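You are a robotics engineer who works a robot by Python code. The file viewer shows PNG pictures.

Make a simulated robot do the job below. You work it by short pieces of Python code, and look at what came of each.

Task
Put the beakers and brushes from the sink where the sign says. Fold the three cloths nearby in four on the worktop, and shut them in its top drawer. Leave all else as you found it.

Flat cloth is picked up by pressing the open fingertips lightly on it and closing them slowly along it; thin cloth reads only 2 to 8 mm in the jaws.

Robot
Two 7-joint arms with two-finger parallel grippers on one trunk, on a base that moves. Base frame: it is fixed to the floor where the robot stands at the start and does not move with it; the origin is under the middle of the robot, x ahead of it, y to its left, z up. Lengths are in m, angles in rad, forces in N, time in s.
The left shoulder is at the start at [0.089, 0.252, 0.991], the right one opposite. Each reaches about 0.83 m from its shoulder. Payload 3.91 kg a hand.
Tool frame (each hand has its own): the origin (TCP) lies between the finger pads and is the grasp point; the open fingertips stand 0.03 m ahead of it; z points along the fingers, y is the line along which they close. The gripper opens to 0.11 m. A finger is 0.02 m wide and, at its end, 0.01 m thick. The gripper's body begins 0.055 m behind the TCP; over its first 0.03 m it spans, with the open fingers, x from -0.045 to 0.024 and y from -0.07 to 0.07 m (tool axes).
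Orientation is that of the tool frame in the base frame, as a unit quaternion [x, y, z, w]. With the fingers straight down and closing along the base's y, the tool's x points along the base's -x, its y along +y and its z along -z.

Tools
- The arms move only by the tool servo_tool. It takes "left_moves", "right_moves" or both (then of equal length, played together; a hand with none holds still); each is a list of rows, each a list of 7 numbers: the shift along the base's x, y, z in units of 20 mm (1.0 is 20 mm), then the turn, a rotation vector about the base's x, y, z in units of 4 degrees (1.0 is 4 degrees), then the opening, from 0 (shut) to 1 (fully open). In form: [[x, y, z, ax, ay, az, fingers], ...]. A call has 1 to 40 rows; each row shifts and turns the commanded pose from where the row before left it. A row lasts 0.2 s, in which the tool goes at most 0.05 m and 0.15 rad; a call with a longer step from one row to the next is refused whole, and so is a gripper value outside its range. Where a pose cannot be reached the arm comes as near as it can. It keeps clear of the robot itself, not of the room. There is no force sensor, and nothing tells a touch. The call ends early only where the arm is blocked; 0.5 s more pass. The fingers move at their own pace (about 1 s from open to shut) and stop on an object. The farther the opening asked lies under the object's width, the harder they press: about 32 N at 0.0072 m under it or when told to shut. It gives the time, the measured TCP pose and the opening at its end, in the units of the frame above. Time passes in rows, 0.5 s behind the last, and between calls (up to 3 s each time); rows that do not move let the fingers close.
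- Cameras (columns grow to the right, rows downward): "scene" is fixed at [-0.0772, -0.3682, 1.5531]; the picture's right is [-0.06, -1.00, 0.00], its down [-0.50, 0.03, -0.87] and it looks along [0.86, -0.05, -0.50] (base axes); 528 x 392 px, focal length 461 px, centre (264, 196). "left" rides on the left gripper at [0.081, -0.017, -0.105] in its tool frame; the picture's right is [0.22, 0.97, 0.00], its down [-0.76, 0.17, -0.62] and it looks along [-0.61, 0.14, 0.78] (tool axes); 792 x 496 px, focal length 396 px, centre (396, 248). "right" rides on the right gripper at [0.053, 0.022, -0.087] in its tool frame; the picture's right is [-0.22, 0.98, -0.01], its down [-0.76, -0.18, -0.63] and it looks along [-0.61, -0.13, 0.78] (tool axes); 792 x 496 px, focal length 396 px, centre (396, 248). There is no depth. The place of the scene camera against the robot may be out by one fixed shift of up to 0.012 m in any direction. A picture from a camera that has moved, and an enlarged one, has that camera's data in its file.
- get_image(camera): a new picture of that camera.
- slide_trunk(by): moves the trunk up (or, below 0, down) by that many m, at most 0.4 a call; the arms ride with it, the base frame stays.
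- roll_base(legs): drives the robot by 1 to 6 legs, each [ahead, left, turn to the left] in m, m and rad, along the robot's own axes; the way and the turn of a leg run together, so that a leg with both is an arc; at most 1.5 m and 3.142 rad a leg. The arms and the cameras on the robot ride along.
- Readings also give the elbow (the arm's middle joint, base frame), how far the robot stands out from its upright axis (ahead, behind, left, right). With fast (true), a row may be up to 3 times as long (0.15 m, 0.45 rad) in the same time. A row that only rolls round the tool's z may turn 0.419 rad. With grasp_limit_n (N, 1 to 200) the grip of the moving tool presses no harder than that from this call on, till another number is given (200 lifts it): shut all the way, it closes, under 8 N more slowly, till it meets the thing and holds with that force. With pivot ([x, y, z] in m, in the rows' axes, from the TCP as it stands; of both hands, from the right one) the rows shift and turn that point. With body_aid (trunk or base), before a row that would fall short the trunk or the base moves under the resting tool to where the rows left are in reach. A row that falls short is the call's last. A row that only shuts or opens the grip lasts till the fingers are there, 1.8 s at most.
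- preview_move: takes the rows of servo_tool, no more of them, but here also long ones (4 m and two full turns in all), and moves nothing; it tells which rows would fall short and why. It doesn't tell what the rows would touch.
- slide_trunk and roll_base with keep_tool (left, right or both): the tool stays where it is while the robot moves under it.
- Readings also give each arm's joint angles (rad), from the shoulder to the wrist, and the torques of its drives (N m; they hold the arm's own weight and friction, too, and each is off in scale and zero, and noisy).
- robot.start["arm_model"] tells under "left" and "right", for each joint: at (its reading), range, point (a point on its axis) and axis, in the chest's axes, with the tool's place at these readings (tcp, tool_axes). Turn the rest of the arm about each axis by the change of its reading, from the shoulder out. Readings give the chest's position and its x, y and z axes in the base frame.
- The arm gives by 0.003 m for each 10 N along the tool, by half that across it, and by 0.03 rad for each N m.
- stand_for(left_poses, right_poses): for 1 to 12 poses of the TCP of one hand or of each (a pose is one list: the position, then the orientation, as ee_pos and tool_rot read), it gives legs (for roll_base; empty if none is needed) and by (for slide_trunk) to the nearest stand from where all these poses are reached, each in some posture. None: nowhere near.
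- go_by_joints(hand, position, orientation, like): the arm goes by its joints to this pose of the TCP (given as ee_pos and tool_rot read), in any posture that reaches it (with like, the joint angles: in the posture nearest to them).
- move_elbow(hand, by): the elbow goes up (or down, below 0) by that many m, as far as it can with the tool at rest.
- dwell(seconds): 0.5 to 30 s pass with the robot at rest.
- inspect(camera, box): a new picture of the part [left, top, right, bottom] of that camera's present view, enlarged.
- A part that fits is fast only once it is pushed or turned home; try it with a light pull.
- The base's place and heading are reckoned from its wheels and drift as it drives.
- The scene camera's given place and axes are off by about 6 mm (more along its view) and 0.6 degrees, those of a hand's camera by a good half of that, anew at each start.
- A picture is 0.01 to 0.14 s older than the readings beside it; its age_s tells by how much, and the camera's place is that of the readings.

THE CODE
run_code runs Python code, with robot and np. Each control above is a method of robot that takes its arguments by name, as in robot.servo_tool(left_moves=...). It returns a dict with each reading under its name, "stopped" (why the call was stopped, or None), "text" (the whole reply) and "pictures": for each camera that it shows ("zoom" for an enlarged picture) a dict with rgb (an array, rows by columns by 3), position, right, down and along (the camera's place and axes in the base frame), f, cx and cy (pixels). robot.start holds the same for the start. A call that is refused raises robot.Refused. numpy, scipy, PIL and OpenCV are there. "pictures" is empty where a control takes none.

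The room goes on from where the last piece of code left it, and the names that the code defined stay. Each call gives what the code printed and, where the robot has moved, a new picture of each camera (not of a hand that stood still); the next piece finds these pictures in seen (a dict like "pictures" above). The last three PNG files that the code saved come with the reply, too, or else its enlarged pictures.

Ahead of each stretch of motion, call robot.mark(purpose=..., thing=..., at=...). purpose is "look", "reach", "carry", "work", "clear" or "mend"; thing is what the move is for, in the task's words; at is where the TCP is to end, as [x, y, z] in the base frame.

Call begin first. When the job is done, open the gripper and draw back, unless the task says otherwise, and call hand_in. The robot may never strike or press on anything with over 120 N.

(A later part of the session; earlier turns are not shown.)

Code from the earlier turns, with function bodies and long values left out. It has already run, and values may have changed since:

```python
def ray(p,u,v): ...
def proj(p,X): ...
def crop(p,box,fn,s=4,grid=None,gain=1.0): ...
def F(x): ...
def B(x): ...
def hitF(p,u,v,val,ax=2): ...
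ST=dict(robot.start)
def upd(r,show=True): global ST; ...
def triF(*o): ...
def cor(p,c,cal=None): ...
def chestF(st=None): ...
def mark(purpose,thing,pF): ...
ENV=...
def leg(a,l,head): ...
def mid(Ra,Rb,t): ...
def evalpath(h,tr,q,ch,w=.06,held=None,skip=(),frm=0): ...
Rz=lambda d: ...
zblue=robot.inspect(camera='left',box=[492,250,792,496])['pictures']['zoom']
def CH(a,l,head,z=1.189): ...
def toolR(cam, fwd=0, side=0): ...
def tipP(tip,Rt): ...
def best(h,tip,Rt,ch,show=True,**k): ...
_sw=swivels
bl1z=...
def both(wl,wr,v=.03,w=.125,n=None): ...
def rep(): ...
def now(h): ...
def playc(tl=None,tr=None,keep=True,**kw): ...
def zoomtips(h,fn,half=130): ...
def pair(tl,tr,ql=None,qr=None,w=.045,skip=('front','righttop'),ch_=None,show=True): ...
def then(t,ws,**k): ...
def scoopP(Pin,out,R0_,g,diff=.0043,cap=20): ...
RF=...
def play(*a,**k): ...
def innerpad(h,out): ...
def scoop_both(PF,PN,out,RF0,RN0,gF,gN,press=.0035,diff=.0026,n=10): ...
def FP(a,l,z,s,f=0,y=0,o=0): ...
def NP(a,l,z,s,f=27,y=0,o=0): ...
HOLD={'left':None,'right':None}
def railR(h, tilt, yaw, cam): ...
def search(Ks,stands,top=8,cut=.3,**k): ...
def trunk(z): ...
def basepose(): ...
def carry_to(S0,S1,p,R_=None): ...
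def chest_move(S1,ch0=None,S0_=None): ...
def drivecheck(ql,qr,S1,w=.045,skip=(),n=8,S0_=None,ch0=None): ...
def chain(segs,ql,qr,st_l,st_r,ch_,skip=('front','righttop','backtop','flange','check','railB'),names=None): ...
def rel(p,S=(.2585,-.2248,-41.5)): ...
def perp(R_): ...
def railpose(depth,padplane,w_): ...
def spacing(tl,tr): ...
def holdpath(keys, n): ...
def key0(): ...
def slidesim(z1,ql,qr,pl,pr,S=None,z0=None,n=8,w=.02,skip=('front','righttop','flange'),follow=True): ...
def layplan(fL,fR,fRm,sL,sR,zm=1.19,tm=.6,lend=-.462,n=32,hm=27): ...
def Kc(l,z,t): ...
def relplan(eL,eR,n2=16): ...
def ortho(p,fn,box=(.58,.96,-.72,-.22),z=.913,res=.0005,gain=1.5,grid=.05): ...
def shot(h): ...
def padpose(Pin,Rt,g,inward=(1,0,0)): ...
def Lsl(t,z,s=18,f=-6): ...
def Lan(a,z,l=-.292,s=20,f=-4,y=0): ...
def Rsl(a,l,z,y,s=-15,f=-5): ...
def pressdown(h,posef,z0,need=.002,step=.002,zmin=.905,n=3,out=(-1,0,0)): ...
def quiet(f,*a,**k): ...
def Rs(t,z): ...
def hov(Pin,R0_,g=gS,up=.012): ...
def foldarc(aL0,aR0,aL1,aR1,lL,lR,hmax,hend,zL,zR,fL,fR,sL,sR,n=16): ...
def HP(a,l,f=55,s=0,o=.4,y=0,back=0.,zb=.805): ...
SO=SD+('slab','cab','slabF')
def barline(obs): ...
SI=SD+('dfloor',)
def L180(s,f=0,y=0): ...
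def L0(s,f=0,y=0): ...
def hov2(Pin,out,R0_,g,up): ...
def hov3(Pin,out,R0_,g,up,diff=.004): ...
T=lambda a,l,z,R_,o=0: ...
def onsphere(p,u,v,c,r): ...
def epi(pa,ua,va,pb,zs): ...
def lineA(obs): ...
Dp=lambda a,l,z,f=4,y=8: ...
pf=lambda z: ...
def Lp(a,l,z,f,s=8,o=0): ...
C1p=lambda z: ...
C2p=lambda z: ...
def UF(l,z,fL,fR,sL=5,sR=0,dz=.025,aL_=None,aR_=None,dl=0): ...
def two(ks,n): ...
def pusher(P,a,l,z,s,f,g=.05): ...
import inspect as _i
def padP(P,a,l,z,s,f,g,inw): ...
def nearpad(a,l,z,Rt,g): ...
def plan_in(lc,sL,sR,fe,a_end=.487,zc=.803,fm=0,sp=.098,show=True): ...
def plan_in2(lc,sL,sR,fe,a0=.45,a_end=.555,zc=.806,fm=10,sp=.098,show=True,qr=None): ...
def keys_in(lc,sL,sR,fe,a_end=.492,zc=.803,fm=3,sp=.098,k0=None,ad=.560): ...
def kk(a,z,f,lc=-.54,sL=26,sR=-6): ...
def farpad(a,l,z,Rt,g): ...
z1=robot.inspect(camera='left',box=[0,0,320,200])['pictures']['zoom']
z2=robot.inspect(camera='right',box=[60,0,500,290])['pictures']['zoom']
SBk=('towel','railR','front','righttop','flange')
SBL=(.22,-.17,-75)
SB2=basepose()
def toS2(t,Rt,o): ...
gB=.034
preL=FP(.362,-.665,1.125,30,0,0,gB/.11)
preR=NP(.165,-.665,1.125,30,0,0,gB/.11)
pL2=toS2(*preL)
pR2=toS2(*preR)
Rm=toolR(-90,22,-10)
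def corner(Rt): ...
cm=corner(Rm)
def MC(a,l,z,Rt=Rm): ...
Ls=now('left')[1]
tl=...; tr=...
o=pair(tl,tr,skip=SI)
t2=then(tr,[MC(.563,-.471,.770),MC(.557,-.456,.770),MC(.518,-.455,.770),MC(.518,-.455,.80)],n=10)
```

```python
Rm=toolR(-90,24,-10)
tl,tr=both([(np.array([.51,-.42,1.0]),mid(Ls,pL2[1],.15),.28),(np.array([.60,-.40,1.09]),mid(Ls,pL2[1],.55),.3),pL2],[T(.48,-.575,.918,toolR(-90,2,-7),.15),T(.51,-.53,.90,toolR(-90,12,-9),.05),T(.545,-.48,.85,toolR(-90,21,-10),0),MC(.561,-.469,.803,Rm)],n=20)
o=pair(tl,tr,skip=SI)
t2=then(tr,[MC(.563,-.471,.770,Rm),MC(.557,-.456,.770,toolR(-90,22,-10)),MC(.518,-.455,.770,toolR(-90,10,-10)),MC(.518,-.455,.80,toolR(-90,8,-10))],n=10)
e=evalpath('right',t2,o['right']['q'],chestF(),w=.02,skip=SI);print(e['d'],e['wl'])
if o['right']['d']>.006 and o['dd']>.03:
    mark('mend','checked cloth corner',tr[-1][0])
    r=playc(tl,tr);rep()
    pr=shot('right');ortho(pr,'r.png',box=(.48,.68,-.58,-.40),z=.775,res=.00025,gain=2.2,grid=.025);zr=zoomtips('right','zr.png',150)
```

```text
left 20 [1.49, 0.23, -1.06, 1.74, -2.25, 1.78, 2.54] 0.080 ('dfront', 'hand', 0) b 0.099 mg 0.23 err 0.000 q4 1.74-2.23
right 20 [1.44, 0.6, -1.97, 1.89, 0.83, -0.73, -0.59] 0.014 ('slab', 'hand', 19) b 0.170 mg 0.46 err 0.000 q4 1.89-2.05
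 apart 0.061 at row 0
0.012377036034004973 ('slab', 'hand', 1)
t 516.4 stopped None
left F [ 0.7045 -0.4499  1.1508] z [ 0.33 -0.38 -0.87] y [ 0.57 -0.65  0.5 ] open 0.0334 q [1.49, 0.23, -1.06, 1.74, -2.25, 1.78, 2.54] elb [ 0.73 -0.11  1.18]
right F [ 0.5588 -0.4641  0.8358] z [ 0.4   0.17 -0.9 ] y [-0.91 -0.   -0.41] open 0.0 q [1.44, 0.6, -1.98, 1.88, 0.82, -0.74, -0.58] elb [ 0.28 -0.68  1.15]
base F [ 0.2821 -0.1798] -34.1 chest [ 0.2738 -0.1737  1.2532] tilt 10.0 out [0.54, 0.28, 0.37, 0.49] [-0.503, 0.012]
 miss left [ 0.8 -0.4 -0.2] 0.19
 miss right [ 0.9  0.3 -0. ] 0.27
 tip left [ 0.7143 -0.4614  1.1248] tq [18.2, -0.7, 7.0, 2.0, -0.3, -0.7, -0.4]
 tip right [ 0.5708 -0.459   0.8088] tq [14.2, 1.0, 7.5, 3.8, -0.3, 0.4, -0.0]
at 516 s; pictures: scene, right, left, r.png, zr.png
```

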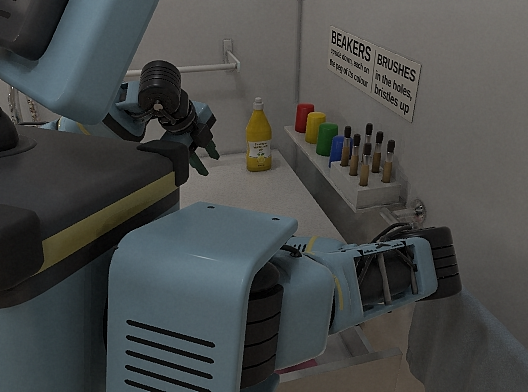

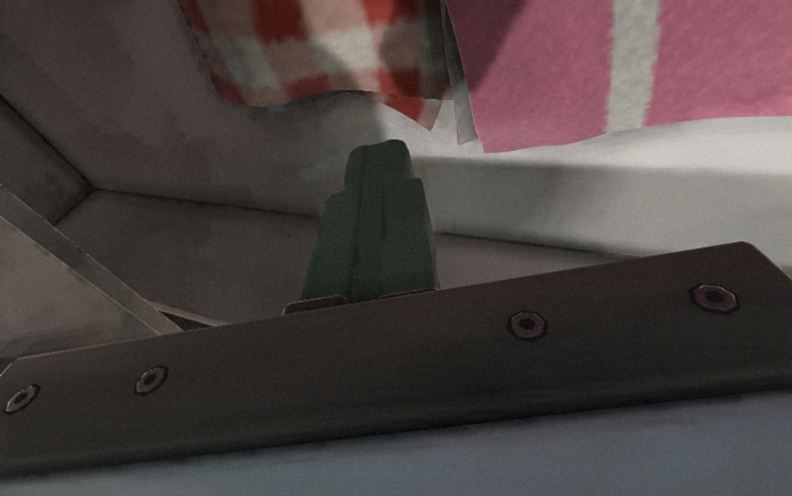

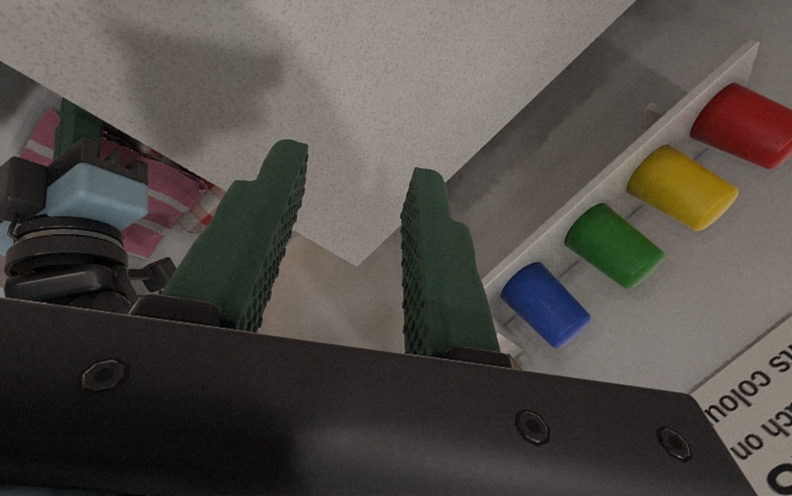

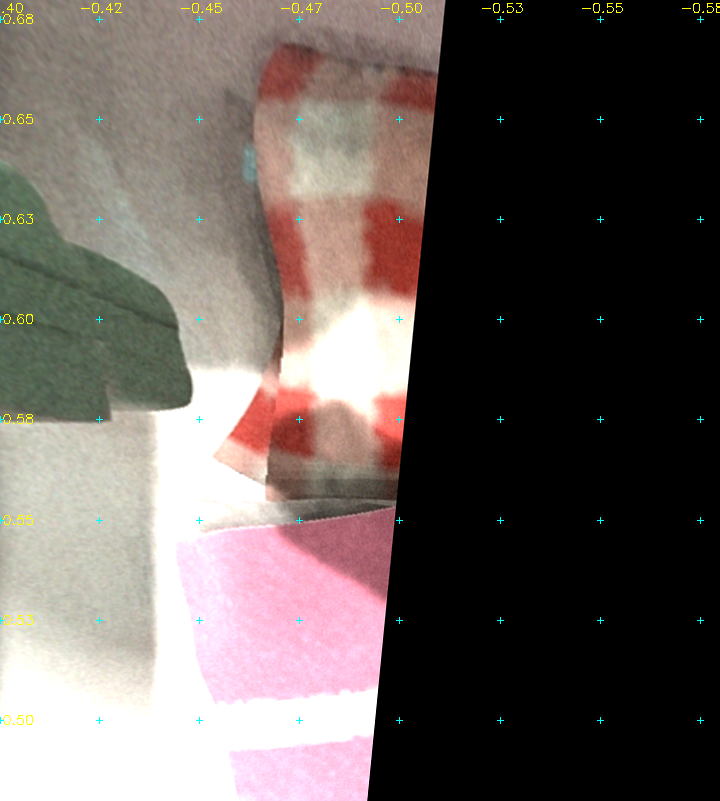

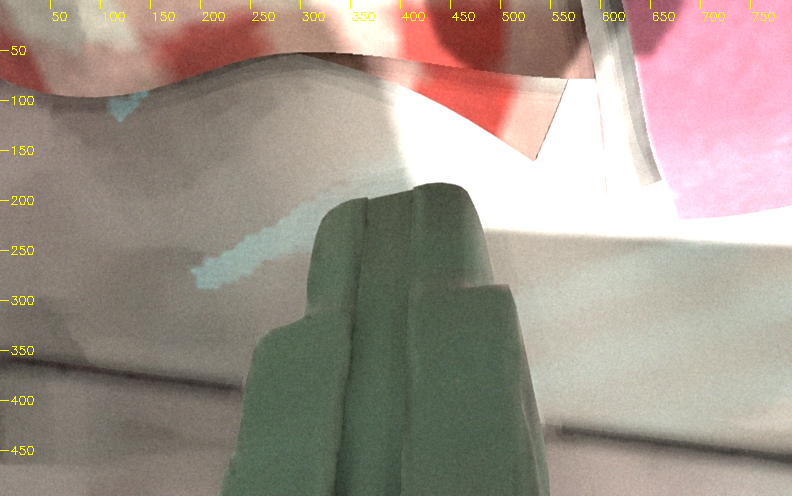

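```python
z1c=cor(z1,'left');z2c=cor(z2,'right');zrc=cor(zr,'right')
print('junction',[hitF(pr,u,v,.77) for u,v in((95,188),(320,214),(450,236),(640,256))])
print('peek',triF((z1c,475,380),(zrc,535,160)))
print('peek RR',triF((z2c,432,432),(zrc,535,160)))
print('topedge/hem',triF((z1c,528,333),(zrc,593,78)))
print('pink corner',triF((z1c,559,413),(zrc,680,218)))
print('pink hem corner',triF((z1c,524,380),(zrc,606,200)))
print('spine corner',triF((z1c,47,185),(pr,222,93)))
print('red sq corner',triF((z1c,417,260),(pr,380,66)),triF((z1c,232,228),(pr,327,72)))
```

```text
junction [array([ 0.886 , -0.3828,  0.77  ]), array([ 0.6502, -0.3878,  0.77  ]), array([ 0.5678, -0.3839,  0.77  ]), array([ 0.4805, -0.388 ,  0.77  ])]
peek (array([ 0.5583, -0.4638,  0.7908]), [0.0001, 0.0001])
peek RR (array([ 0.579 , -0.4301,  0.7414]), [0.0016, 0.0016])
topedge/hem (array([ 0.5472, -0.4772,  0.7939]), [0.0007, 0.0007])
pink corner (array([ 0.5377, -0.4601,  0.7968]), [0.0003, 0.0003])
pink hem corner (array([ 0.5446, -0.4668,  0.8028]), [0.0003, 0.0003])
spine corner (array([ 0.6364, -0.4865,  0.8017]), [0.0028, 0.0028])
red sq corner (array([ 0.5712, -0.4882,  0.7926]), [0.0006, 0.0006]) (array([ 0.6065, -0.4841,  0.7832]), [0.0075, 0.0075])
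at 516 s; pictures: none, as the robot has not moved
```

```python
def onray(z):
    x=hitF(zrc,500,118,max(z,.783));return MC(x[0]-.001,x[1]-.001,z,Rm)
for z in(.795,.785,.775):print(onray(z)[0]+corner(Rm))
z,m=quiet(pressdown,'right',onray,.790,need=.0018,step=.003,zmin=.768,n=3);print(z,m);rep()
zr=zoomtips('right','zr.png',170)
```

```text
[ 0.5592 -0.4736  0.795 ]
[ 0.564  -0.4672  0.785 ]
[ 0.565  -0.4659  0.775 ]
0.771 0.0022529107258830727
 tip left [ 0.7134 -0.4612  1.1243] tq [18.4, -1.1, 6.6, 1.6, -0.4, -0.6, -0.3]
 tip right [ 0.5751 -0.4562  0.7791] tq [11.2, 0.0, 5.5, 2.0, -0.2, 0.2, -0.1]
at 521 s; pictures: scene, right, zr.png
```

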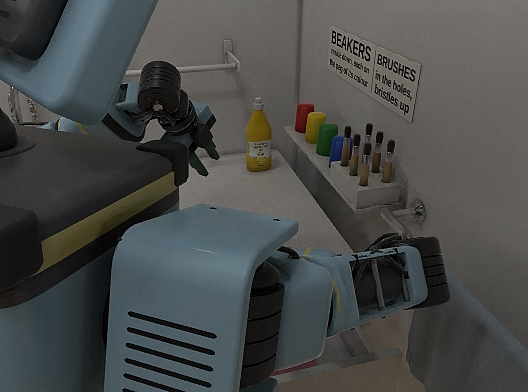

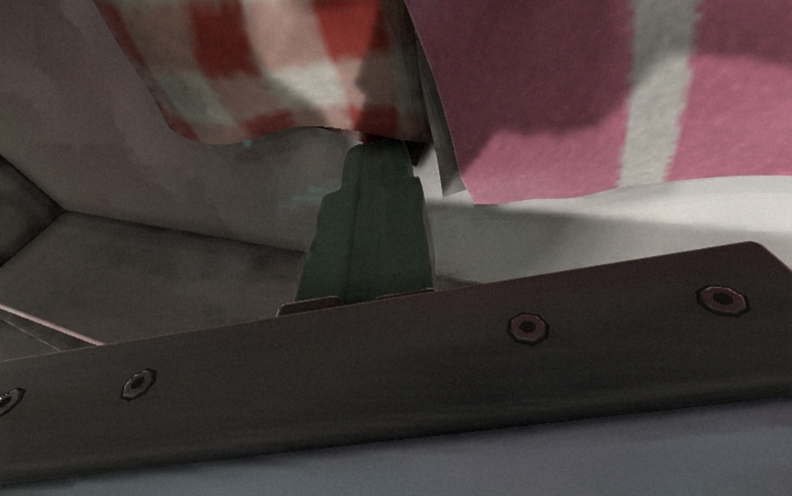

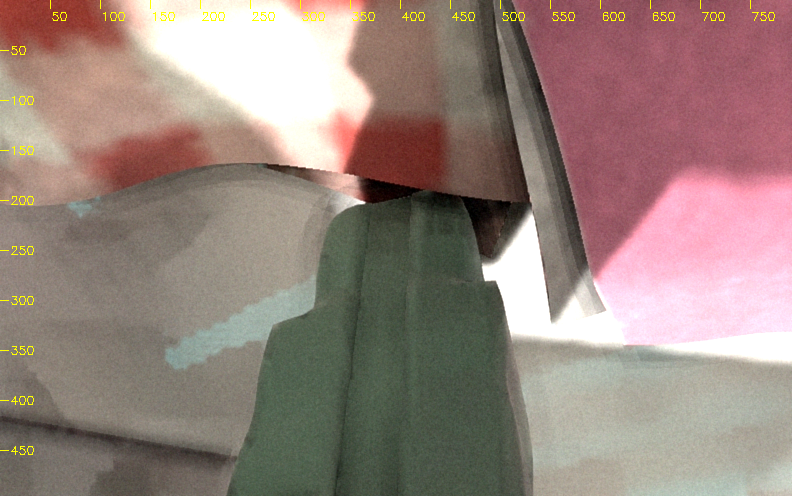

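```python
tr=then([now('right')],[MC(.562,-.454,.7708,toolR(-90,23,-9)),MC(.552,-.450,.7708,toolR(-90,20,-8)),MC(.522,-.450,.7708,toolR(-90,12,-8))],n=9)
e=evalpath('right',tr,ST['right_joint angles'],chestF(),w=.02,skip=SI);print(e['d'],e['wl'])
r=playc(None,tr);rep()
pr=shot('right');ortho(pr,'r.png',box=(.46,.68,-.58,-.40),z=.788,res=.0003,gain=2.0,grid=.025)
```

```text
0.010482535490590417 ('slab', 'hand', 0)
t 523.0 stopped None
left F [ 0.7039 -0.4498  1.1502] z [ 0.33 -0.38 -0.86] y [ 0.57 -0.65  0.5 ] open 0.0334 q [1.49, 0.23, -1.06, 1.74, -2.25, 1.78, 2.54] elb [ 0.73 -0.11  1.18]
right F [ 0.5281 -0.444   0.8059] z [ 0.21  0.14 -0.97] y [-0.98 -0.   -0.21] open 0.0 q [1.42, 0.52, -2.0, 1.85, 0.97, -0.87, -0.61] elb [ 0.3  -0.67  1.14]
base F [ 0.2822 -0.1798] -34.1 chest [ 0.2736 -0.1735  1.2532] tilt 10.0 out [0.54, 0.28, 0.37, 0.47] [-0.503, 0.012]
 miss right [2.3 0.2 2.5] 0.32
 tip left [ 0.7137 -0.4613  1.1243] tq [18.3, -0.8, 6.8, 2.4, -0.3, -0.5, -0.4]
 tip right [ 0.5344 -0.4399  0.7769] tq [12.1, 0.3, 4.7, 2.4, 0.0, -0.2, -0.1]
at 523 s; pictures: scene, right, r.png
```

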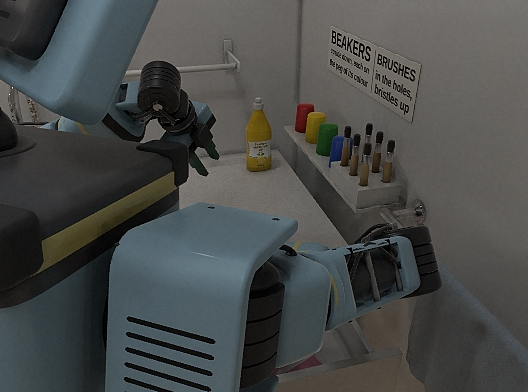

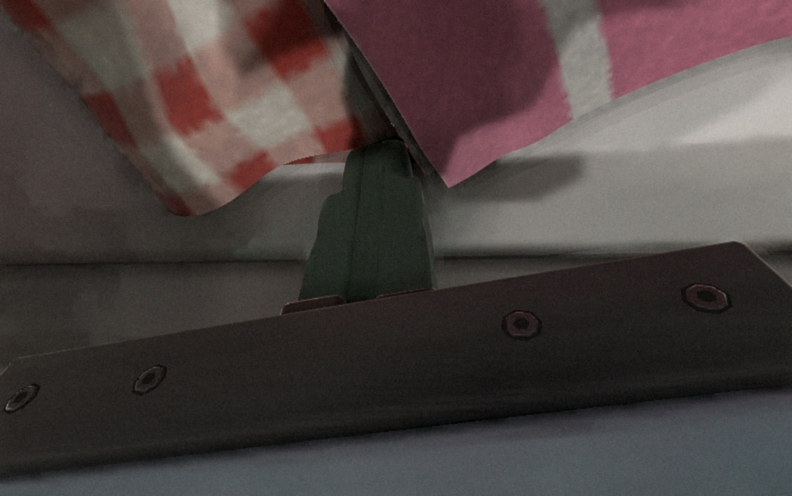

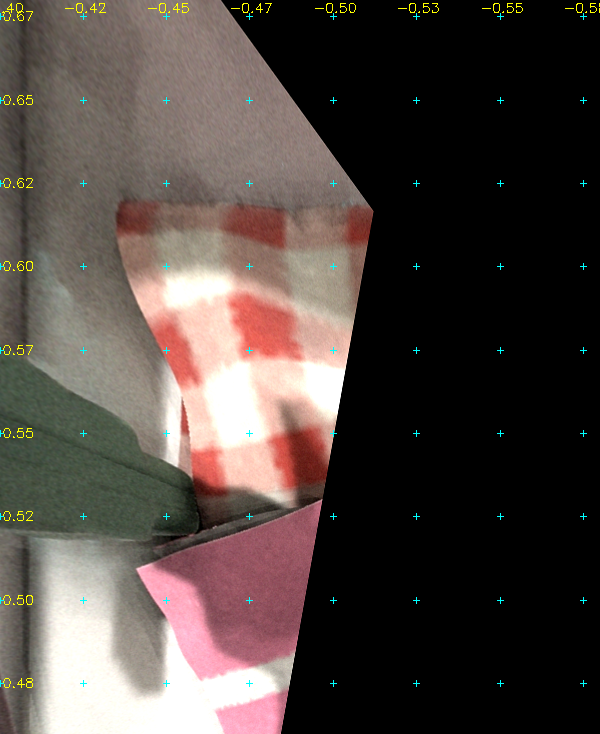

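```python
tr=then([now('right')],[MC(.525,-.444,.783,toolR(-90,12,-8)),MC(.527,-.444,.82,toolR(-90,10,-7)),T(.51,-.50,.90,toolR(-90,4,-4),.15),T(.50,-.53,.93,toolR(-90,0,-2),.3)],n=8)
e=evalpath('right',tr,ST['right_joint angles'],chestF(),w=.02,skip=SI);print(e['d'],e['wl'])
mark('clear','checked cloth',tr[-1][0])
r=playc(None,tr);rep()
pr=shot('right');ortho(pr,'r.png',box=(.36,.68,-.72,-.38),z=.793,res=.0005,gain=1.8)
```

```text
0.02408190935927812 ('dL', 'hand', 1)
t 524.9 stopped None
left F [ 0.704  -0.4499  1.1502] z [ 0.33 -0.38 -0.86] y [ 0.57 -0.65  0.5 ] open 0.0334 q [1.49, 0.23, -1.06, 1.74, -2.25, 1.78, 2.54] elb [ 0.73 -0.11  1.18]
right F [ 0.5004 -0.5314  0.9603] z [ 0.    0.03 -1.  ] y [-1. -0. -0.] open 0.033 q [1.78, 0.72, -1.93, 2.02, 1.47, -1.23, -0.86] elb [ 0.26 -0.71  1.25]
base F [ 0.2822 -0.1798] -34.1 chest [ 0.2739 -0.1738  1.2531] tilt 10.0 out [0.54, 0.28, 0.37, 0.53] [-0.503, 0.012]
 miss right [ 0.4 -0.4  0.3] 0.35
 tip left [ 0.7138 -0.4614  1.1243] tq [18.9, -1.2, 6.4, 2.4, -0.3, -0.6, -0.3]
 tip right [ 0.5005 -0.5305  0.9303] tq [14.6, -0.8, 8.0, 1.4, -0.1, -0.0, 0.0]
at 525 s; pictures: scene, right, r.png
```

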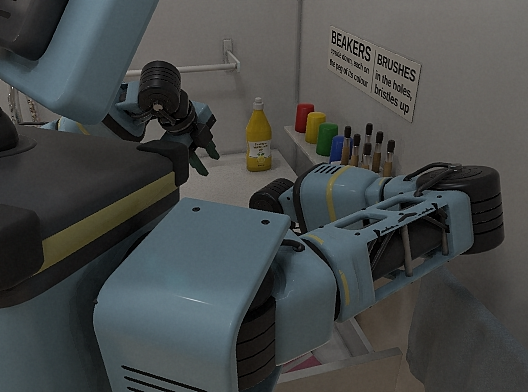

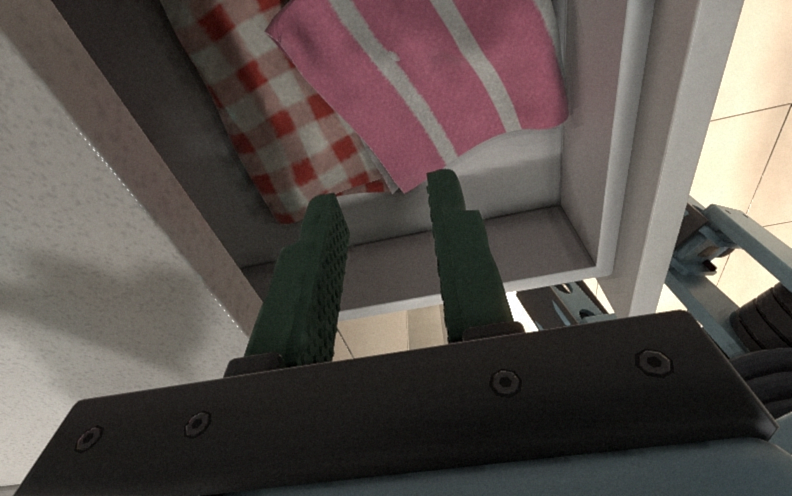

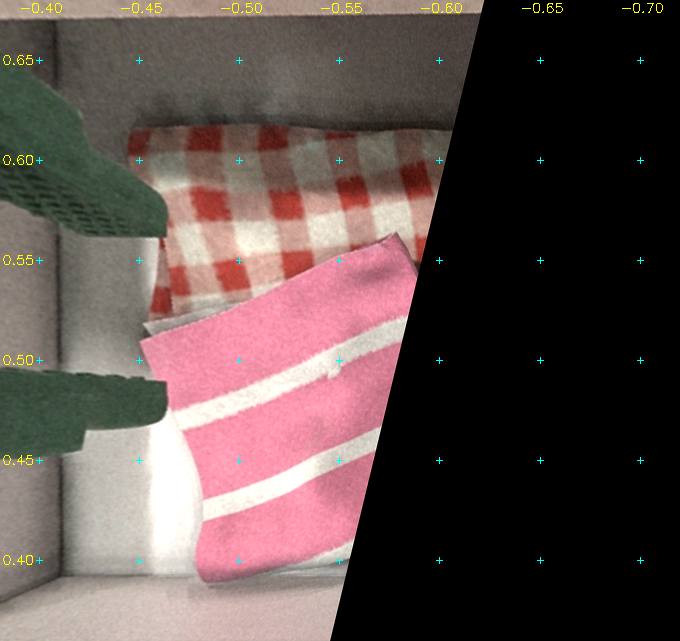

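```python
Rs=now('right')[1]
tr=then([now('right')],[(np.array([.51,-.56,1.02]),mid(Rs,pR2[1],.4),.3),pR2])
o=pair(None,tr,skip=SI);qR=o['right']['q'];qL=np.array(ST['left_joint angles'])
drivecheck(qL,qR,SBL,skip=('front','righttop','flange'))
chB=chest_move(SBL)
def railP(P,a,s,f,d,g,lr=-.773,zr_=1.075,dy=0):
    t,Rt,_=P(a,lr,zr_,s,f);y=Rt[:,1]*np.sign(Rt[1,1]);return (t+Rt[:,2]*d+y*dy,Rt,g/.11)
st=lambda w:(tipP(w[0],w[1]),w[1],w[2])
for s,fL,fR in((30,0,0),(30,-8,8),(20,0,0)):
    print(s,fL,fR)
    ql,qr=chain([([railP(FP,.362,s,fL,-.04,gB),railP(FP,.362,s,fL,.018,gB)],[railP(NP,.165,s,fR,-.04,gB),railP(NP,.165,s,fR,.018,gB)]),
       ([railP(FP,.362,s,fL,-.04,0),FP(.362,-.68,1.18,s,fL),FP(.362,-.60,1.19,s-10,fL)],[railP(NP,.165,s,fR,-.04,0),NP(.165,-.68,1.18,s,fR),NP(.165,-.60,1.19,s-10,fR)])],qL,qR,st(preL),st(preR),chB,skip=SBk)
```

```text
left 10 [1.49, 0.23, -1.06, 1.74, -2.25, 1.78, 2.54] 0.140 ('tap1', 'elbow', 0) b 0.164 mg 0.23 err 0.000 q4 1.74-1.74
right 10 [2.11, 0.71, -1.77, 2.11, 1.3, -1.51, 0.1] 0.038 ('wallR', 'elbow', 3) b 0.136 mg 0.32 err 0.000 q4 2.05-2.19
 apart 0.105 at row 9
 drive left (np.float64(0.08011048256583424), 'towel', 'hand')
 drive right (np.float64(0.056608078407634), 'wallR', 'elbow')
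30 0 0
seg 0
left 6 [1.49, 0.05, -1.13, 1.16, -2.33, 1.45, 2.28] 0.028 ('wallR', 'hand', 5) b 0.145 mg 0.26 err 0.000 q4 1.16-1.66
right 6 [1.95, 0.64, -1.85, 1.71, 1.19, -1.28, -0.16] 0.028 ('wallR', 'hand', 5) b 0.149 mg 0.46 err 0.000 q4 1.71-2.06
 apart 0.105 at row 0
seg 1
left 8 [1.68, 0.25, -1.03, 1.78, -1.89, 1.96, 2.68] 0.036 ('wallR', 'hand', 0) b 0.147 mg 0.05 err 0.000 q4 1.21-1.78
right 8 [2.23, 0.7, -1.63, 2.12, 1.67, -1.63, 0.09] 0.036 ('wallR', 'hand', 0) b 0.122 mg 0.38 err 0.000 q4 1.74-2.12
 apart 0.105 at row 0
30 -8 8
seg 0
left 6 [1.45, 0.09, -1.06, 1.18, -2.25, 1.38, 2.2] 0.027 ('wallR', 'hand', 5) b 0.148 mg 0.28 err 0.000 q4 1.18-1.67
right 6 [1.92, 0.73, -1.81, 1.75, 1.19, -1.16, -0.21] 0.027 ('wallR', 'hand', 5) b 0.148 mg 0.44 err 0.000 q4 1.75-2.07
 apart 0.118 at row 0
seg 1
left 8 [1.55, 0.25, -0.87, 1.81, -1.92, 1.96, 2.61] 0.036 ('wallR', 'hand', 0) b 0.151 mg 0.04 err 0.000 q4 1.24-1.81
right 8 [2.22, 0.8, -1.61, 2.17, 1.65, -1.51, 0.04] 0.036 ('wallR', 'hand', 0) b 0.120 mg 0.34 err 0.000 q4 1.79-2.17
 apart 0.132 at row 4
20 0 0
seg 0
left 6 [1.56, -0.05, -1.11, 0.92, -2.21, 1.53, 2.16] 0.027 ('wallR', 'hand', 5) b 0.137 mg 0.24 err 0.000 q4 0.92-1.63
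right 6 [1.94, 0.61, -1.81, 1.57, 1.4, -1.33, -0.32] 0.027 ('wallR', 'hand', 5) b 0.154 mg 0.49 err 0.000 q4 1.57-2.03
 apart 0.105 at row 0
seg 1
left 8 [1.75, 0.22, -1.1, 1.61, -1.71, 1.96, 2.64] 0.032 ('wallR', 'hand', 0) b 0.138 mg 0.04 err 0.000 q4 0.96-1.61
right 8 [2.21, 0.7, -1.62, 1.99, 1.82, -1.65, -0.02] 0.032 ('wallR', 'hand', 0) b 0.149 mg 0.36 err 0.000 q4 1.59-1.99
 apart 0.105 at row 0
at 525 s; pictures: none, as the robot has not moved
```

```python
mark('reach','blue cloth',np.array([.165,-.76,1.09]))
r=playc(None,tr,keep=False,show=False);print(r['stopped'],np.round(ST['right_joint angles'],2))
l1=leg(.245,-.175,-48);print(l1)
# second leg, reckoned from the end of the first
d=Rz(48)@np.array([SBL[0]-.245,SBL[1]+.175,0]);dt=np.radians(SBL[2]+48);V=np.array([[np.sin(dt),-(1-np.cos(dt))],[1-np.cos(dt),np.sin(dt)]])/dt
l2=[float(x) for x in np.r_[np.linalg.solve(V,d[:2]),dt]];print(l2)
HOLD['left']=HOLD['right']=None
r=upd(robot.roll_base(legs=[l1,l2]));rep()
pl=shot('left');pr=shot('right')
```

```text
None [ 2.1   0.7  -1.77  2.1   1.3  -1.51  0.09]
[-0.03126343539223705, -0.020849679615489457, -0.24282787221397006]
[-0.016475071770631292, -0.01976702642407216, -0.47123889803846897]
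t 530.1 stopped None
left F [ 0.3639 -0.6508  1.1504] z [ 0.   -0.5  -0.86] y [ 0.01 -0.86  0.5 ] open 0.0334 q [1.5, 0.24, -1.08, 1.74, -2.24, 1.76, 2.55] elb [ 0.6  -0.41  1.18]
right F [ 0.1674 -0.6527  1.1509] z [-0.   -0.5  -0.87] y [-0.01  0.87 -0.5 ] open 0.033 q [2.1, 0.71, -1.77, 2.11, 1.3, -1.51, 0.09] elb [-0.14 -0.55  1.34]
base F [ 0.2172 -0.1638] -74.4 chest [ 0.2149 -0.1611  1.2539] tilt 9.8 out [0.54, 0.28, 0.37, 0.52] [-0.503, 0.011]
 tip left [ 0.364  -0.6659  1.1245] tq [18.0, -1.0, 7.0, 2.8, -0.2, -0.6, -0.4]
 tip right [ 0.1674 -0.6677  1.1249] tq [14.7, -1.9, 8.2, -1.2, -0.6, -0.2, -0.0]
at 530 s; pictures: scene, right, left
```

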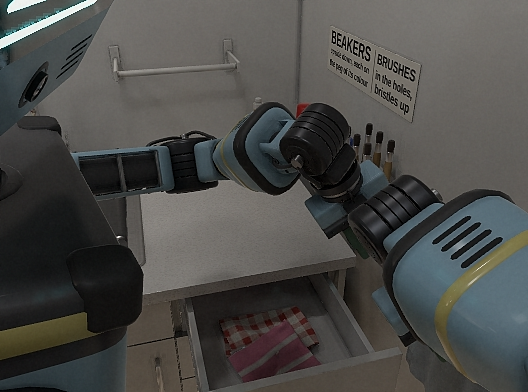

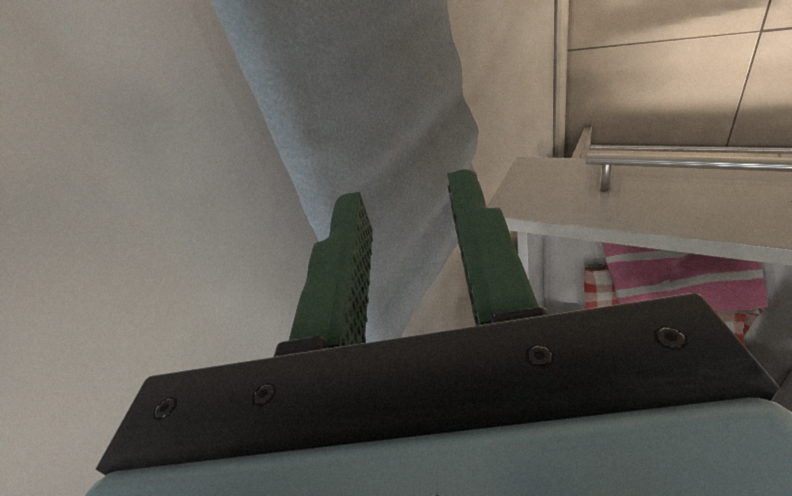

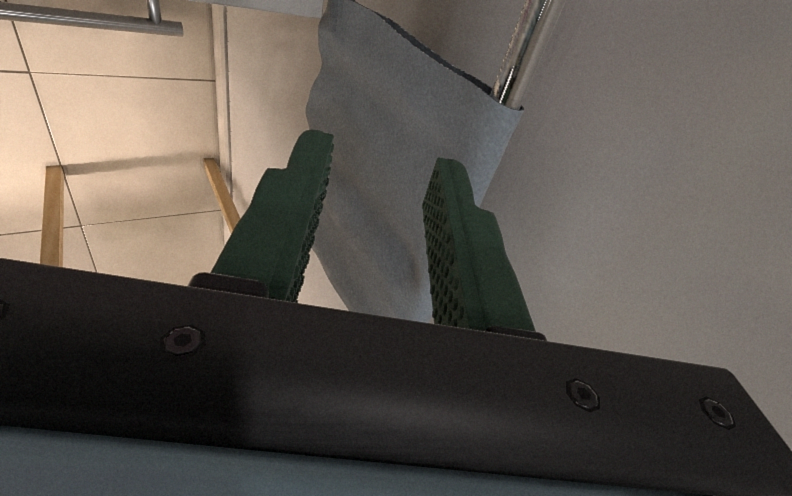

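```python
zs=robot.inspect(camera='scene',box=[200,290,340,392])['pictures']['zoom'];crop(zs,(0,0,zs['rgb'].shape[1],zs['rgb'].shape[0]),'zs.png',2,None,2.2)
BL0,BR0=pl,pr
zb=robot.inspect(camera='left',box=[420,0,620,150])['pictures']['zoom'];crop(zb,(0,0,zb['rgb'].shape[1],zb['rgb'].shape[0]),'zb.png',1,50,1.8);zbc=cor(zb,'left')
crop(pr,(0,0,792,496),'r0.png',1,50,1.8)
print(F(np.array(pl['position'])),F(np.array(pr['position'])))
for a in(.1,.143,.2,.384,.45):print(a,proj(pl,B(np.array([a,-.773,1.075]))).round(),proj(pr,B(np.array([a,-.773,1.075]))).round())
print('R top edge',[hitF(pr,u,v,-.773,1) for u,v in((212,0),(265,120),(318,240))])
print('R bottom edge',[hitF(pr,u,v,-.768,1) for u,v in((449,0),(463,60),(478,135),(452,260))])
print('L',[hitF(pl,u,v,-.768,1) for u,v in((328,0),(308,120),(350,310),(495,98),(523,108))])
```

```text
[ 0.4285 -0.5962  1.2245] [ 0.0851 -0.5896  1.2326]
0.1 [396. 379.] [251.  17.]
0.143 [407. 352.] [284. 102.]
0.2 [424. 310.] [319. 187.]
0.384 [517.  78.] [386. 356.]
0.45 [580. -81.] [401. 394.]
R top edge [array([ 0.0886, -0.773 ,  1.0926]), array([ 0.146 , -0.773 ,  1.0927]), array([ 0.2304, -0.773 ,  1.0928])]
R bottom edge [array([ 0.1396, -0.768 ,  0.8564]), array([ 0.1952, -0.768 ,  0.8419]), array([ 0.2833, -0.768 ,  0.8251]), array([ 0.3838, -0.768 ,  0.9341])]
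L [array([ 0.3677, -0.768 ,  0.8401]), array([ 0.2459, -0.768 ,  0.8204]), array([ 0.1013, -0.768 ,  0.9818]), array([ 0.3712, -0.768 ,  1.0703]), array([ 0.3743, -0.768 ,  1.0906])]
at 530 s; pictures: zs.png, zb.png, r0.png
```

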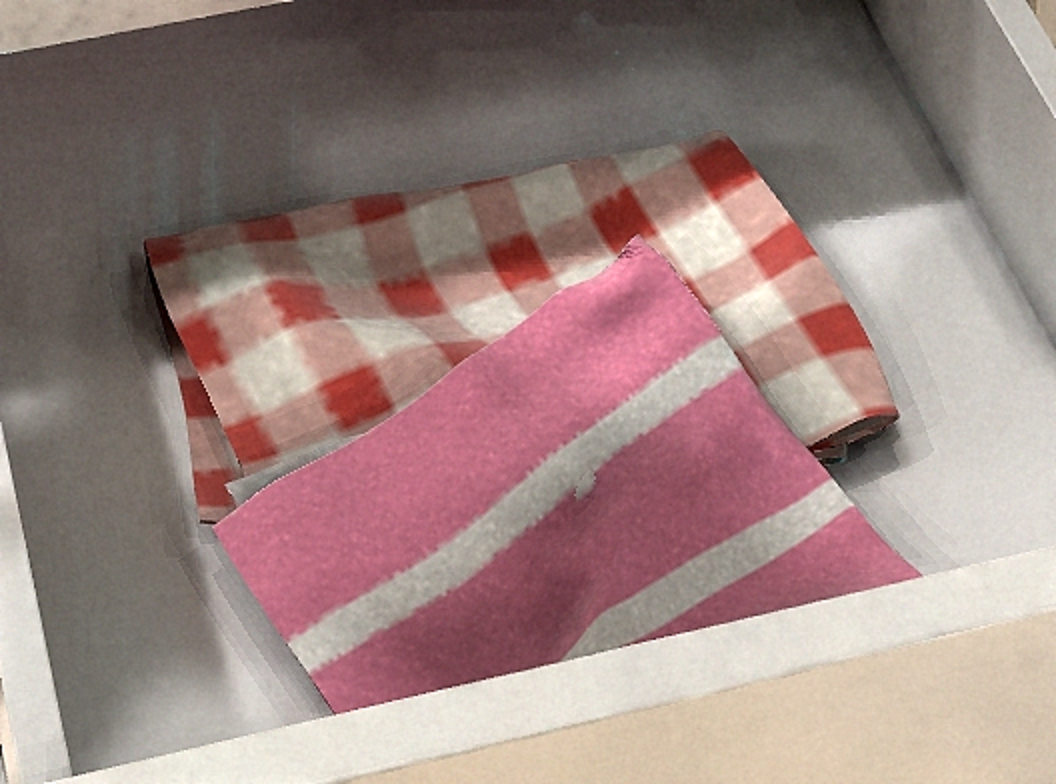

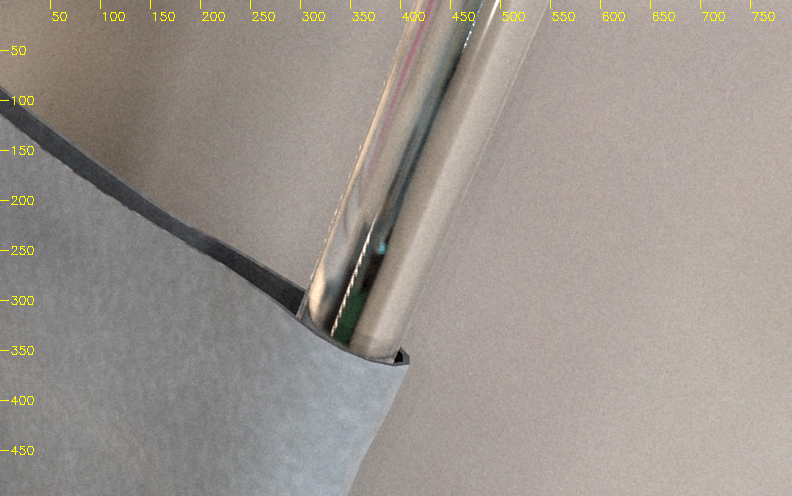

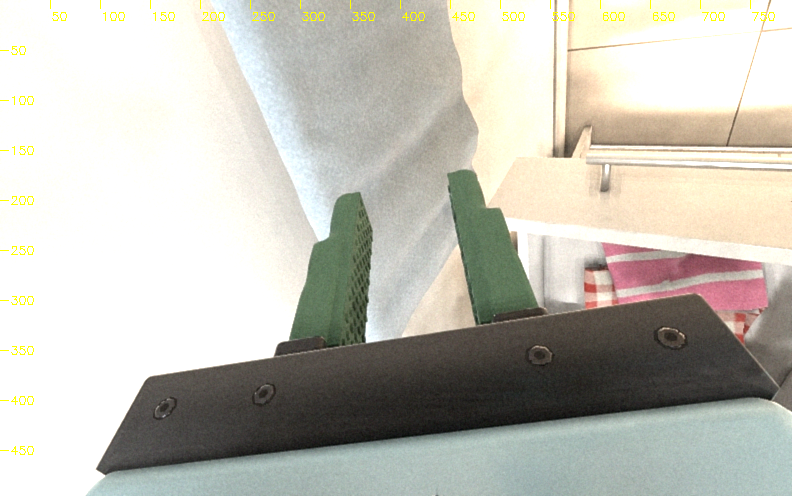

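```python
def railfit(obs,r=None):
    # obs: (pic,u,v,side) side=+1 upper/back outline, -1 lower/front outline, with radius given per obs
    A=[];b=[]
    for p,u,v,sg,rr in obs:
        o,d=ray(p,u,v);o=RF.T@o;d=RF.T@d;n=np.array([-d[2],d[1]]);n/=np.linalg.norm(n)
        if n[1]<0 or (abs(n[1])<1e-3 and n[0]>0):n=-n
        A.append(n);b.append(n@o[1:]-sg*rr)
    A=np.array(A);b=np.array(b);x=np.linalg.lstsq(A,b,rcond=None)[0];return x.round(4),(A@x-b).round(4)
print(railfit([(zbc,413,0,-1,.008),(zbc,303,303,-1,.008),(zbc,548,0,1,.008),(zbc,397,348,1,.008)]))
print(railfit([(zbc,413,0,-1,.009),(zbc,303,303,-1,.009),(zbc,548,0,1,.009),(zbc,397,348,1,.009)]))
zbl=zblue
print(railfit([(zbl,150,151,-1,.008),(zbl,480,133,-1,.008),(zbl,150,86,1,.008),(zbl,470,78,1,.008)]))
print('near edge',[hitF(pl,u,v,-.772,1) for u,v in((308,250),(330,283),(350,310))])
```

```text
(array([-0.758 ,  1.0863]), array([ 0.0001, -0.0002, -0.0002,  0.0002]))
(array([-0.7783,  1.069 ]), array([ 0.0002, -0.0002, -0.0002,  0.0002]))
(array([-0.7596,  1.0783]), array([ 0.0001, -0.0001,  0.0002, -0.0002]))
near edge [array([ 0.0784, -0.772 ,  0.8507]), array([ 0.0849, -0.772 ,  0.9225]), array([ 0.0936, -0.772 ,  0.9761])]
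at 530 s; pictures: none, as the robot has not moved
```

```python
tl,tr=both([railP(FP,.350,32,0,-.05,gB,-.765,1.08)],[railP(NP,.112,32,0,-.05,gB,-.765,1.08)],n=5)
o=pair(tl,tr,skip=SBk)
r=playc(tl,tr);rep()
BL1=shot('left');BR1=shot('right')
zl=zoomtips('left','zl.png',170);zlc=cor(zl,'left');zr=zoomtips('right','zr.png',170);zrc=cor(zr,'right')
```

```text
left 5 [1.55, 0.11, -1.11, 1.42, -2.29, 1.6, 2.4] 0.066 ('wallR', 'hand', 4) b 0.151 mg 0.27 err 0.000 q4 1.42-1.70
right 5 [2.08, 0.85, -1.81, 1.98, 1.23, -1.4, -0.13] 0.066 ('wallR', 'hand', 4) b 0.144 mg 0.42 err 0.000 q4 1.98-2.09
 apart 0.110 at row 0
t 531.6 stopped None
left F [ 0.3496 -0.7228  1.1483] z [-0.   -0.53 -0.85] y [-0.   -0.85  0.53] open 0.0334 q [1.55, 0.11, -1.1, 1.41, -2.29, 1.61, 2.4] elb [ 0.56 -0.43  1.2 ]
right F [ 0.1114 -0.7226  1.1477] z [ 0.   -0.53 -0.85] y [ 0.    0.85 -0.53] open 0.033 q [2.06, 0.85, -1.79, 1.98, 1.23, -1.41, -0.14] elb [-0.18 -0.53  1.32]
base F [ 0.2171 -0.1638] -74.4 chest [ 0.2144 -0.161   1.2539] tilt 9.8 out [0.61, 0.28, 0.33, 0.56] [-0.503, 0.011]
 miss left [-0.4 -0.2  0.5] 0.18
 miss right [-0.6  0.  -0.1] 0.31
 tip left [ 0.3496 -0.7387  1.1228] tq [20.6, -1.0, 6.2, 2.7, -0.3, -0.6, -0.4]
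 tip right [ 0.1115 -0.7384  1.1222] tq [14.4, -2.2, 8.4, -0.3, -0.7, -0.0, -0.0]
at 532 s; pictures: scene, right, left, zl.png, zr.png
```

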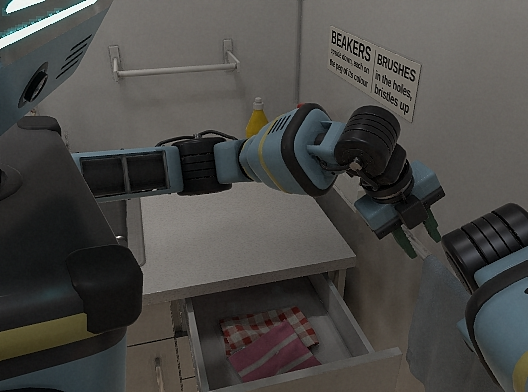

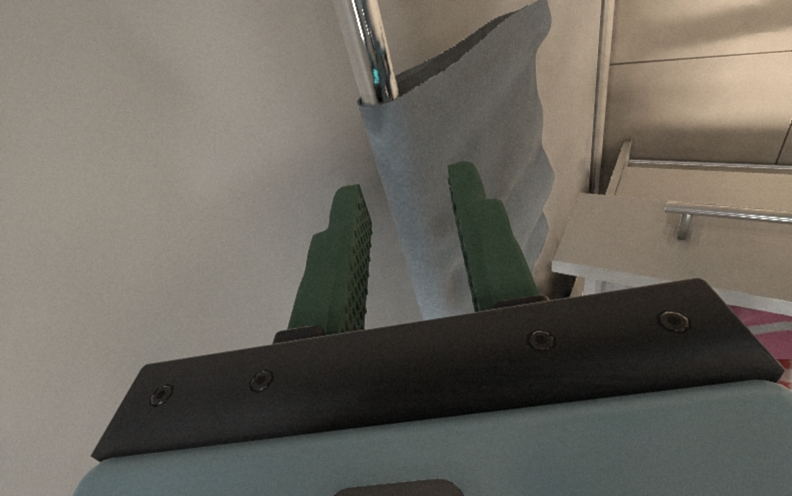

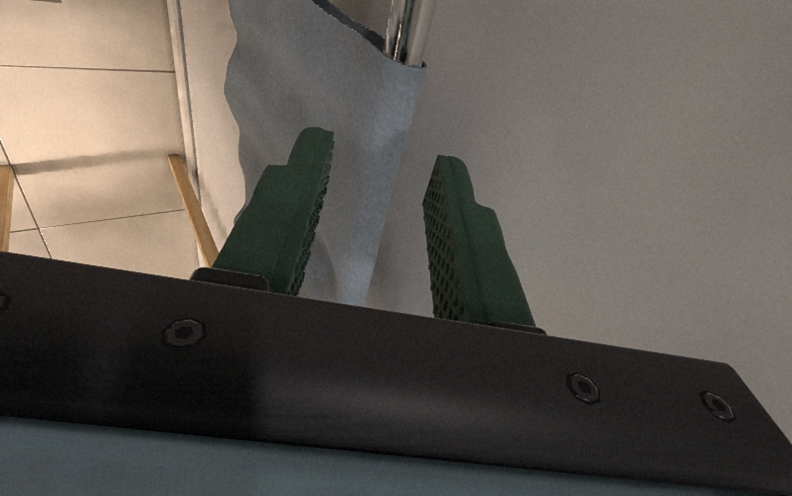

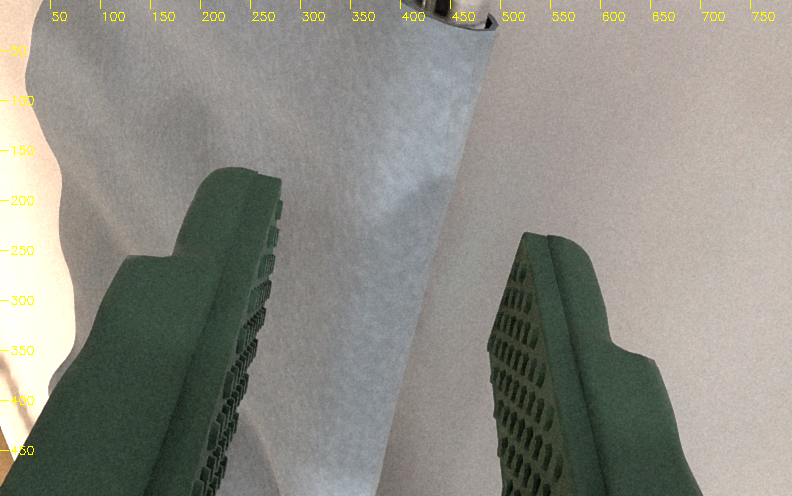

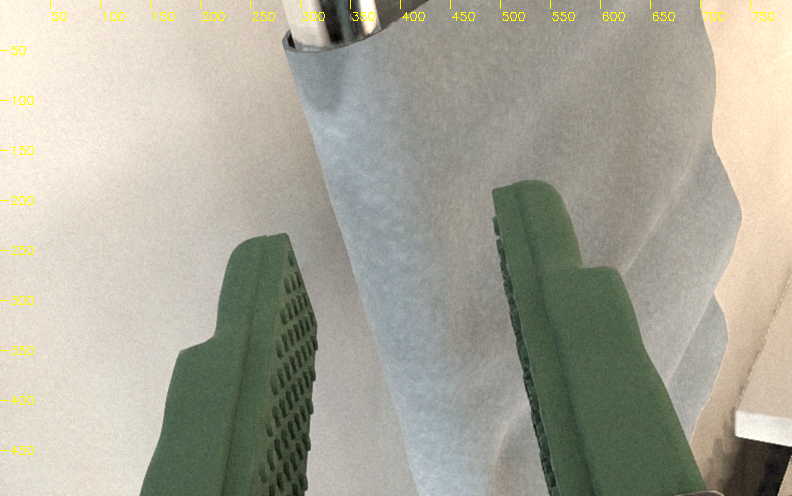

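```python
zA=robot.inspect(camera='left',box=[330,0,490,100])['pictures']['zoom'];crop(zA,(0,0,zA['rgb'].shape[1],zA['rgb'].shape[0]),'zA.png',1,50,1.8);zAc=cor(zA,'left')
zB=robot.inspect(camera='right',box=[290,20,450,120])['pictures']['zoom'];crop(zB,(0,0,zB['rgb'].shape[1],zB['rgb'].shape[0]),'zB.png',1,50,1.6);zBc=cor(zB,'right')
print(F(np.array(zA['position'])),F(np.array(zB['position'])))
```

```text
[ 0.413  -0.6625  1.2252] [ 0.0325 -0.6537  1.2296]
at 532 s; pictures: zA.png, zB.png
```

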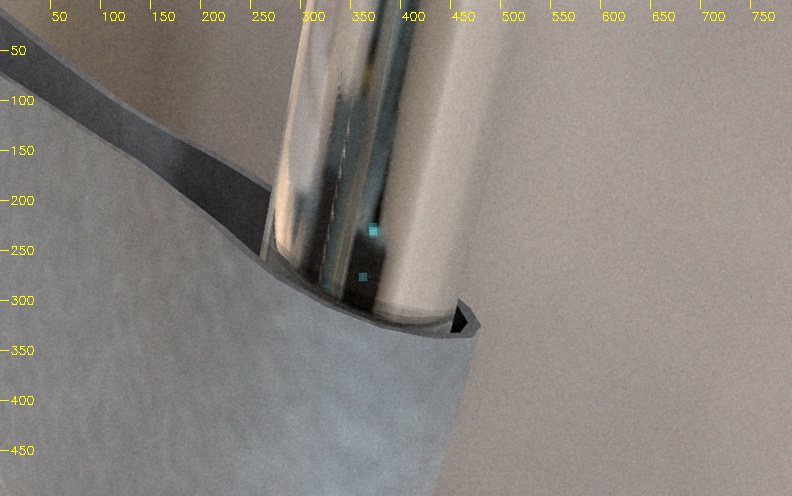

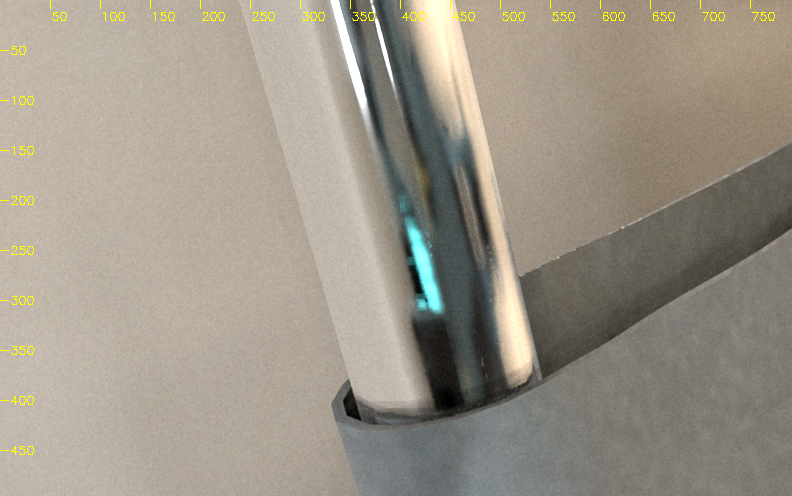

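```python
obsL=lambda r:[(zbc,413,0,-1,r),(zbc,303,303,-1,r),(zbc,548,0,1,r),(zbc,397,348,1,r),(zAc,304,0,-1,r),(zAc,263,245,-1,r),(zAc,520,0,1,r),(zAc,455,305,1,r)]
obsR=lambda r:[(zBc,239,0,1,r),(zBc,350,385,1,r),(zBc,449,0,-1,r),(zBc,540,370,-1,r)]
for r_ in(.008,.0085,.009):print(r_,railfit(obsL(r_)),railfit(obsR(r_)))
# cloth's top outline, seen from both right-camera places
print(railfit([(BR0,212,0,1,.0105),(BR0,265,120,1,.0105),(BR0,318,240,1,.0105),(zBc,332,405,1,.0105),(zBc,358,490,1,.0105),(zrc,350,280,1,.0105)]))
print('ends',triF((zAc,481,326),(zbc,409,360)),[hitF(zBc,u,v,z) for u,v,z in((400,426,1.088),)])
print('bottom corners',hitF(BR1,546,1,-.77,1),hitF(BL0,328,0,-.77,1))
```

```text
0.008 (array([-0.7735,  1.0733]), array([ 0.0011,  0.0008, -0.0008, -0.0003,  0.0004,  0.0001, -0.0003,
       -0.001 ])) (array([-0.7651,  1.091 ]), array([ 0.    , -0.    , -0.0002,  0.0002]))
0.0085 (array([-0.7744,  1.0724]), array([ 0.0005,  0.0002, -0.0005, -0.    ,  0.0001, -0.0002,  0.0003,
       -0.0004])) (array([-0.7719,  1.0824]), array([ 0.0001, -0.    , -0.0002,  0.0002]))
0.009 (array([-0.7753,  1.0714]), array([-0.0001, -0.0004, -0.0002,  0.0003, -0.0002, -0.0005,  0.0009,
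        0.0002])) (array([-0.7787,  1.0739]), array([ 0.0001, -0.    , -0.0002,  0.0002]))
(array([-0.7795,  1.0746]), array([ 0.0001,  0.    , -0.0001,  0.0002,  0.0003, -0.0006]))
ends (array([ 0.3707, -0.7831,  1.0798]), [0.0012, 0.0012]) [array([ 0.0886, -0.7739,  1.088 ])]
bottom corners [ 0.1059 -0.77    0.8307] [ 0.367  -0.77    0.8356]
at 532 s; pictures: none, as the robot has not moved
```

```python
b1=cor(bl1z,'right') if False else bl1z
print('flap ends',hitF(b1,342,203,.384,0),hitF(b1,340,160,.384,0))
ENV.pop('towel',None)
SBn=basepose();chB=chestF();ch2=chest_move(SB2)
aL,aR=.352,.107;RLl=(-.7750,1.0718);RRl=(-.779,1.074);sB=30
SBk=('railR','front','righttop','flange')
ql,qr=chain([([railP(FP,aL,sB,0,.0185,.044,*RLl)],[railP(NP,aR,sB,0,.0185,.044,*RRl)]),
  ([railP(FP,aL,sB,0,-.04,0,*RLl),FP(aL,-.69,1.17,34,0),FP(aL,-.60,1.185,38,0)],[railP(NP,aR,sB,0,-.04,0,*RRl),NP(aR,-.69,1.17,30,0),NP(aR,-.60,1.185,28,0)])],ST['left_joint angles'],ST['right_joint angles'],now('left'),now('right'),chB,skip=SBk)
drivecheck(ql,qr,SB2,skip=('front','righttop','flange'))
c2=lambda w:carry_to(SBn,SB2,w[0],w[1])
(pL_,RL_),(pR_,RR_)=c2(FP(aL,-.60,1.185,38,0)),c2(NP(aR,-.60,1.185,28,0));print(pL_,pR_)
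d=pL_-pR_;kS=((pL_+pR_)/2,np.degrees(np.arctan2(d[1],d[0])),.245,RL_,RR_)
def KF(l,z,sL,fL,sR,fR,ac=.759,hd=0): return (np.array([ac,l,z]),hd,.245,Rz(hd)@FP(0,0,0,sL,fL)[1],Rz(hd)@NP(0,0,0,sR,fR)[1])
opt={'1':[kS,KF(-.545,1.185,35,15,22,12,.68,18),KF(-.555,1.165,30,30,15,25),KF(-.52,1.09,28,28,15,25),KF(-.43,.99,28,22,20,27),KF(-.345,.93,30,18,25,27)],
     '2':[kS,KF(-.40,1.185,35,8,20,12,.68,18),KF(-.33,1.165,28,15,8,22),KF(-.365,1.09,22,18,3,25),KF(-.455,.99,15,28,-3,27),KF(-.545,.93,12,38,-8,27)]}
for k,ks in opt.items():
    tl,tr=holdpath(ks,30);print(k);pair(tl,tr,ql,qr,skip=SO,ch_=ch2)
```

```text
flap ends [ 0.384  -0.7608  0.8531] [ 0.384  -0.7768  0.8545]
seg 0
left 4 [1.5, 0.02, -1.15, 1.13, -2.32, 1.42, 2.28] 0.026 ('wallR', 'hand', 3) b 0.143 mg 0.43 err 0.000 q4 1.13-1.37
right 4 [1.94, 0.81, -1.84, 1.78, 1.16, -1.27, -0.23] 0.022 ('wallR', 'hand', 3) b 0.193 mg 0.57 err 0.000 q4 1.78-1.94
 apart 0.147 at row 0
seg 1
left 8 [1.55, 0.27, -1.02, 2.05, -2.22, 1.92, 2.72] 0.034 ('wallR', 'hand', 0) b 0.121 mg 0.09 err 0.000 q4 1.19-2.05
right 8 [2.26, 0.9, -1.66, 2.33, 1.54, -1.64, 0.1] 0.030 ('wallR', 'hand', 0) b 0.091 mg 0.18 err 0.000 q4 1.81-2.33
 apart 0.153 at row 1
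 drive left (np.float64(0.1261336585210464), 'tap1', 'elbow')
 drive right (np.float64(0.04256049024129978), 'wallR', 'elbow')
[ 0.66726877 -0.42498049  1.185     ] [ 0.48051526 -0.5835621   1.185     ]
1
left 30 [1.21, 0.75, -1.23, 1.65, -2.24, 1.02, 1.6] 0.086 ('tap1', 'fore', 29) b 0.129 mg 0.11 err 0.000 q4 1.01-2.02
right 30 [1.68, -0.08, -1.96, 1.86, 0.85, -1.56, 1.38] 0.043 ('wallR', 'elbow', 0) b 0.094 mg 0.20 err 0.000 q4 1.86-2.31
 apart 0.113 at row 12
2
left 30 [1.42, -0.15, -1.37, 0.59, -2.61, 1.15, 1.59] 0.084 ('tap1', 'fore', 16) b 0.124 mg 0.10 err 0.000 q4 0.59-2.05
right 30 [1.72, 0.67, -1.93, 1.83, 1.24, -0.76, 0.75] 0.045 ('wallR', 'elbow', 0) b 0.086 mg 0.19 err 0.000 q4 1.83-2.32
 apart 0.086 at row 29
at 532 s; pictures: none, as the robot has not moved
```

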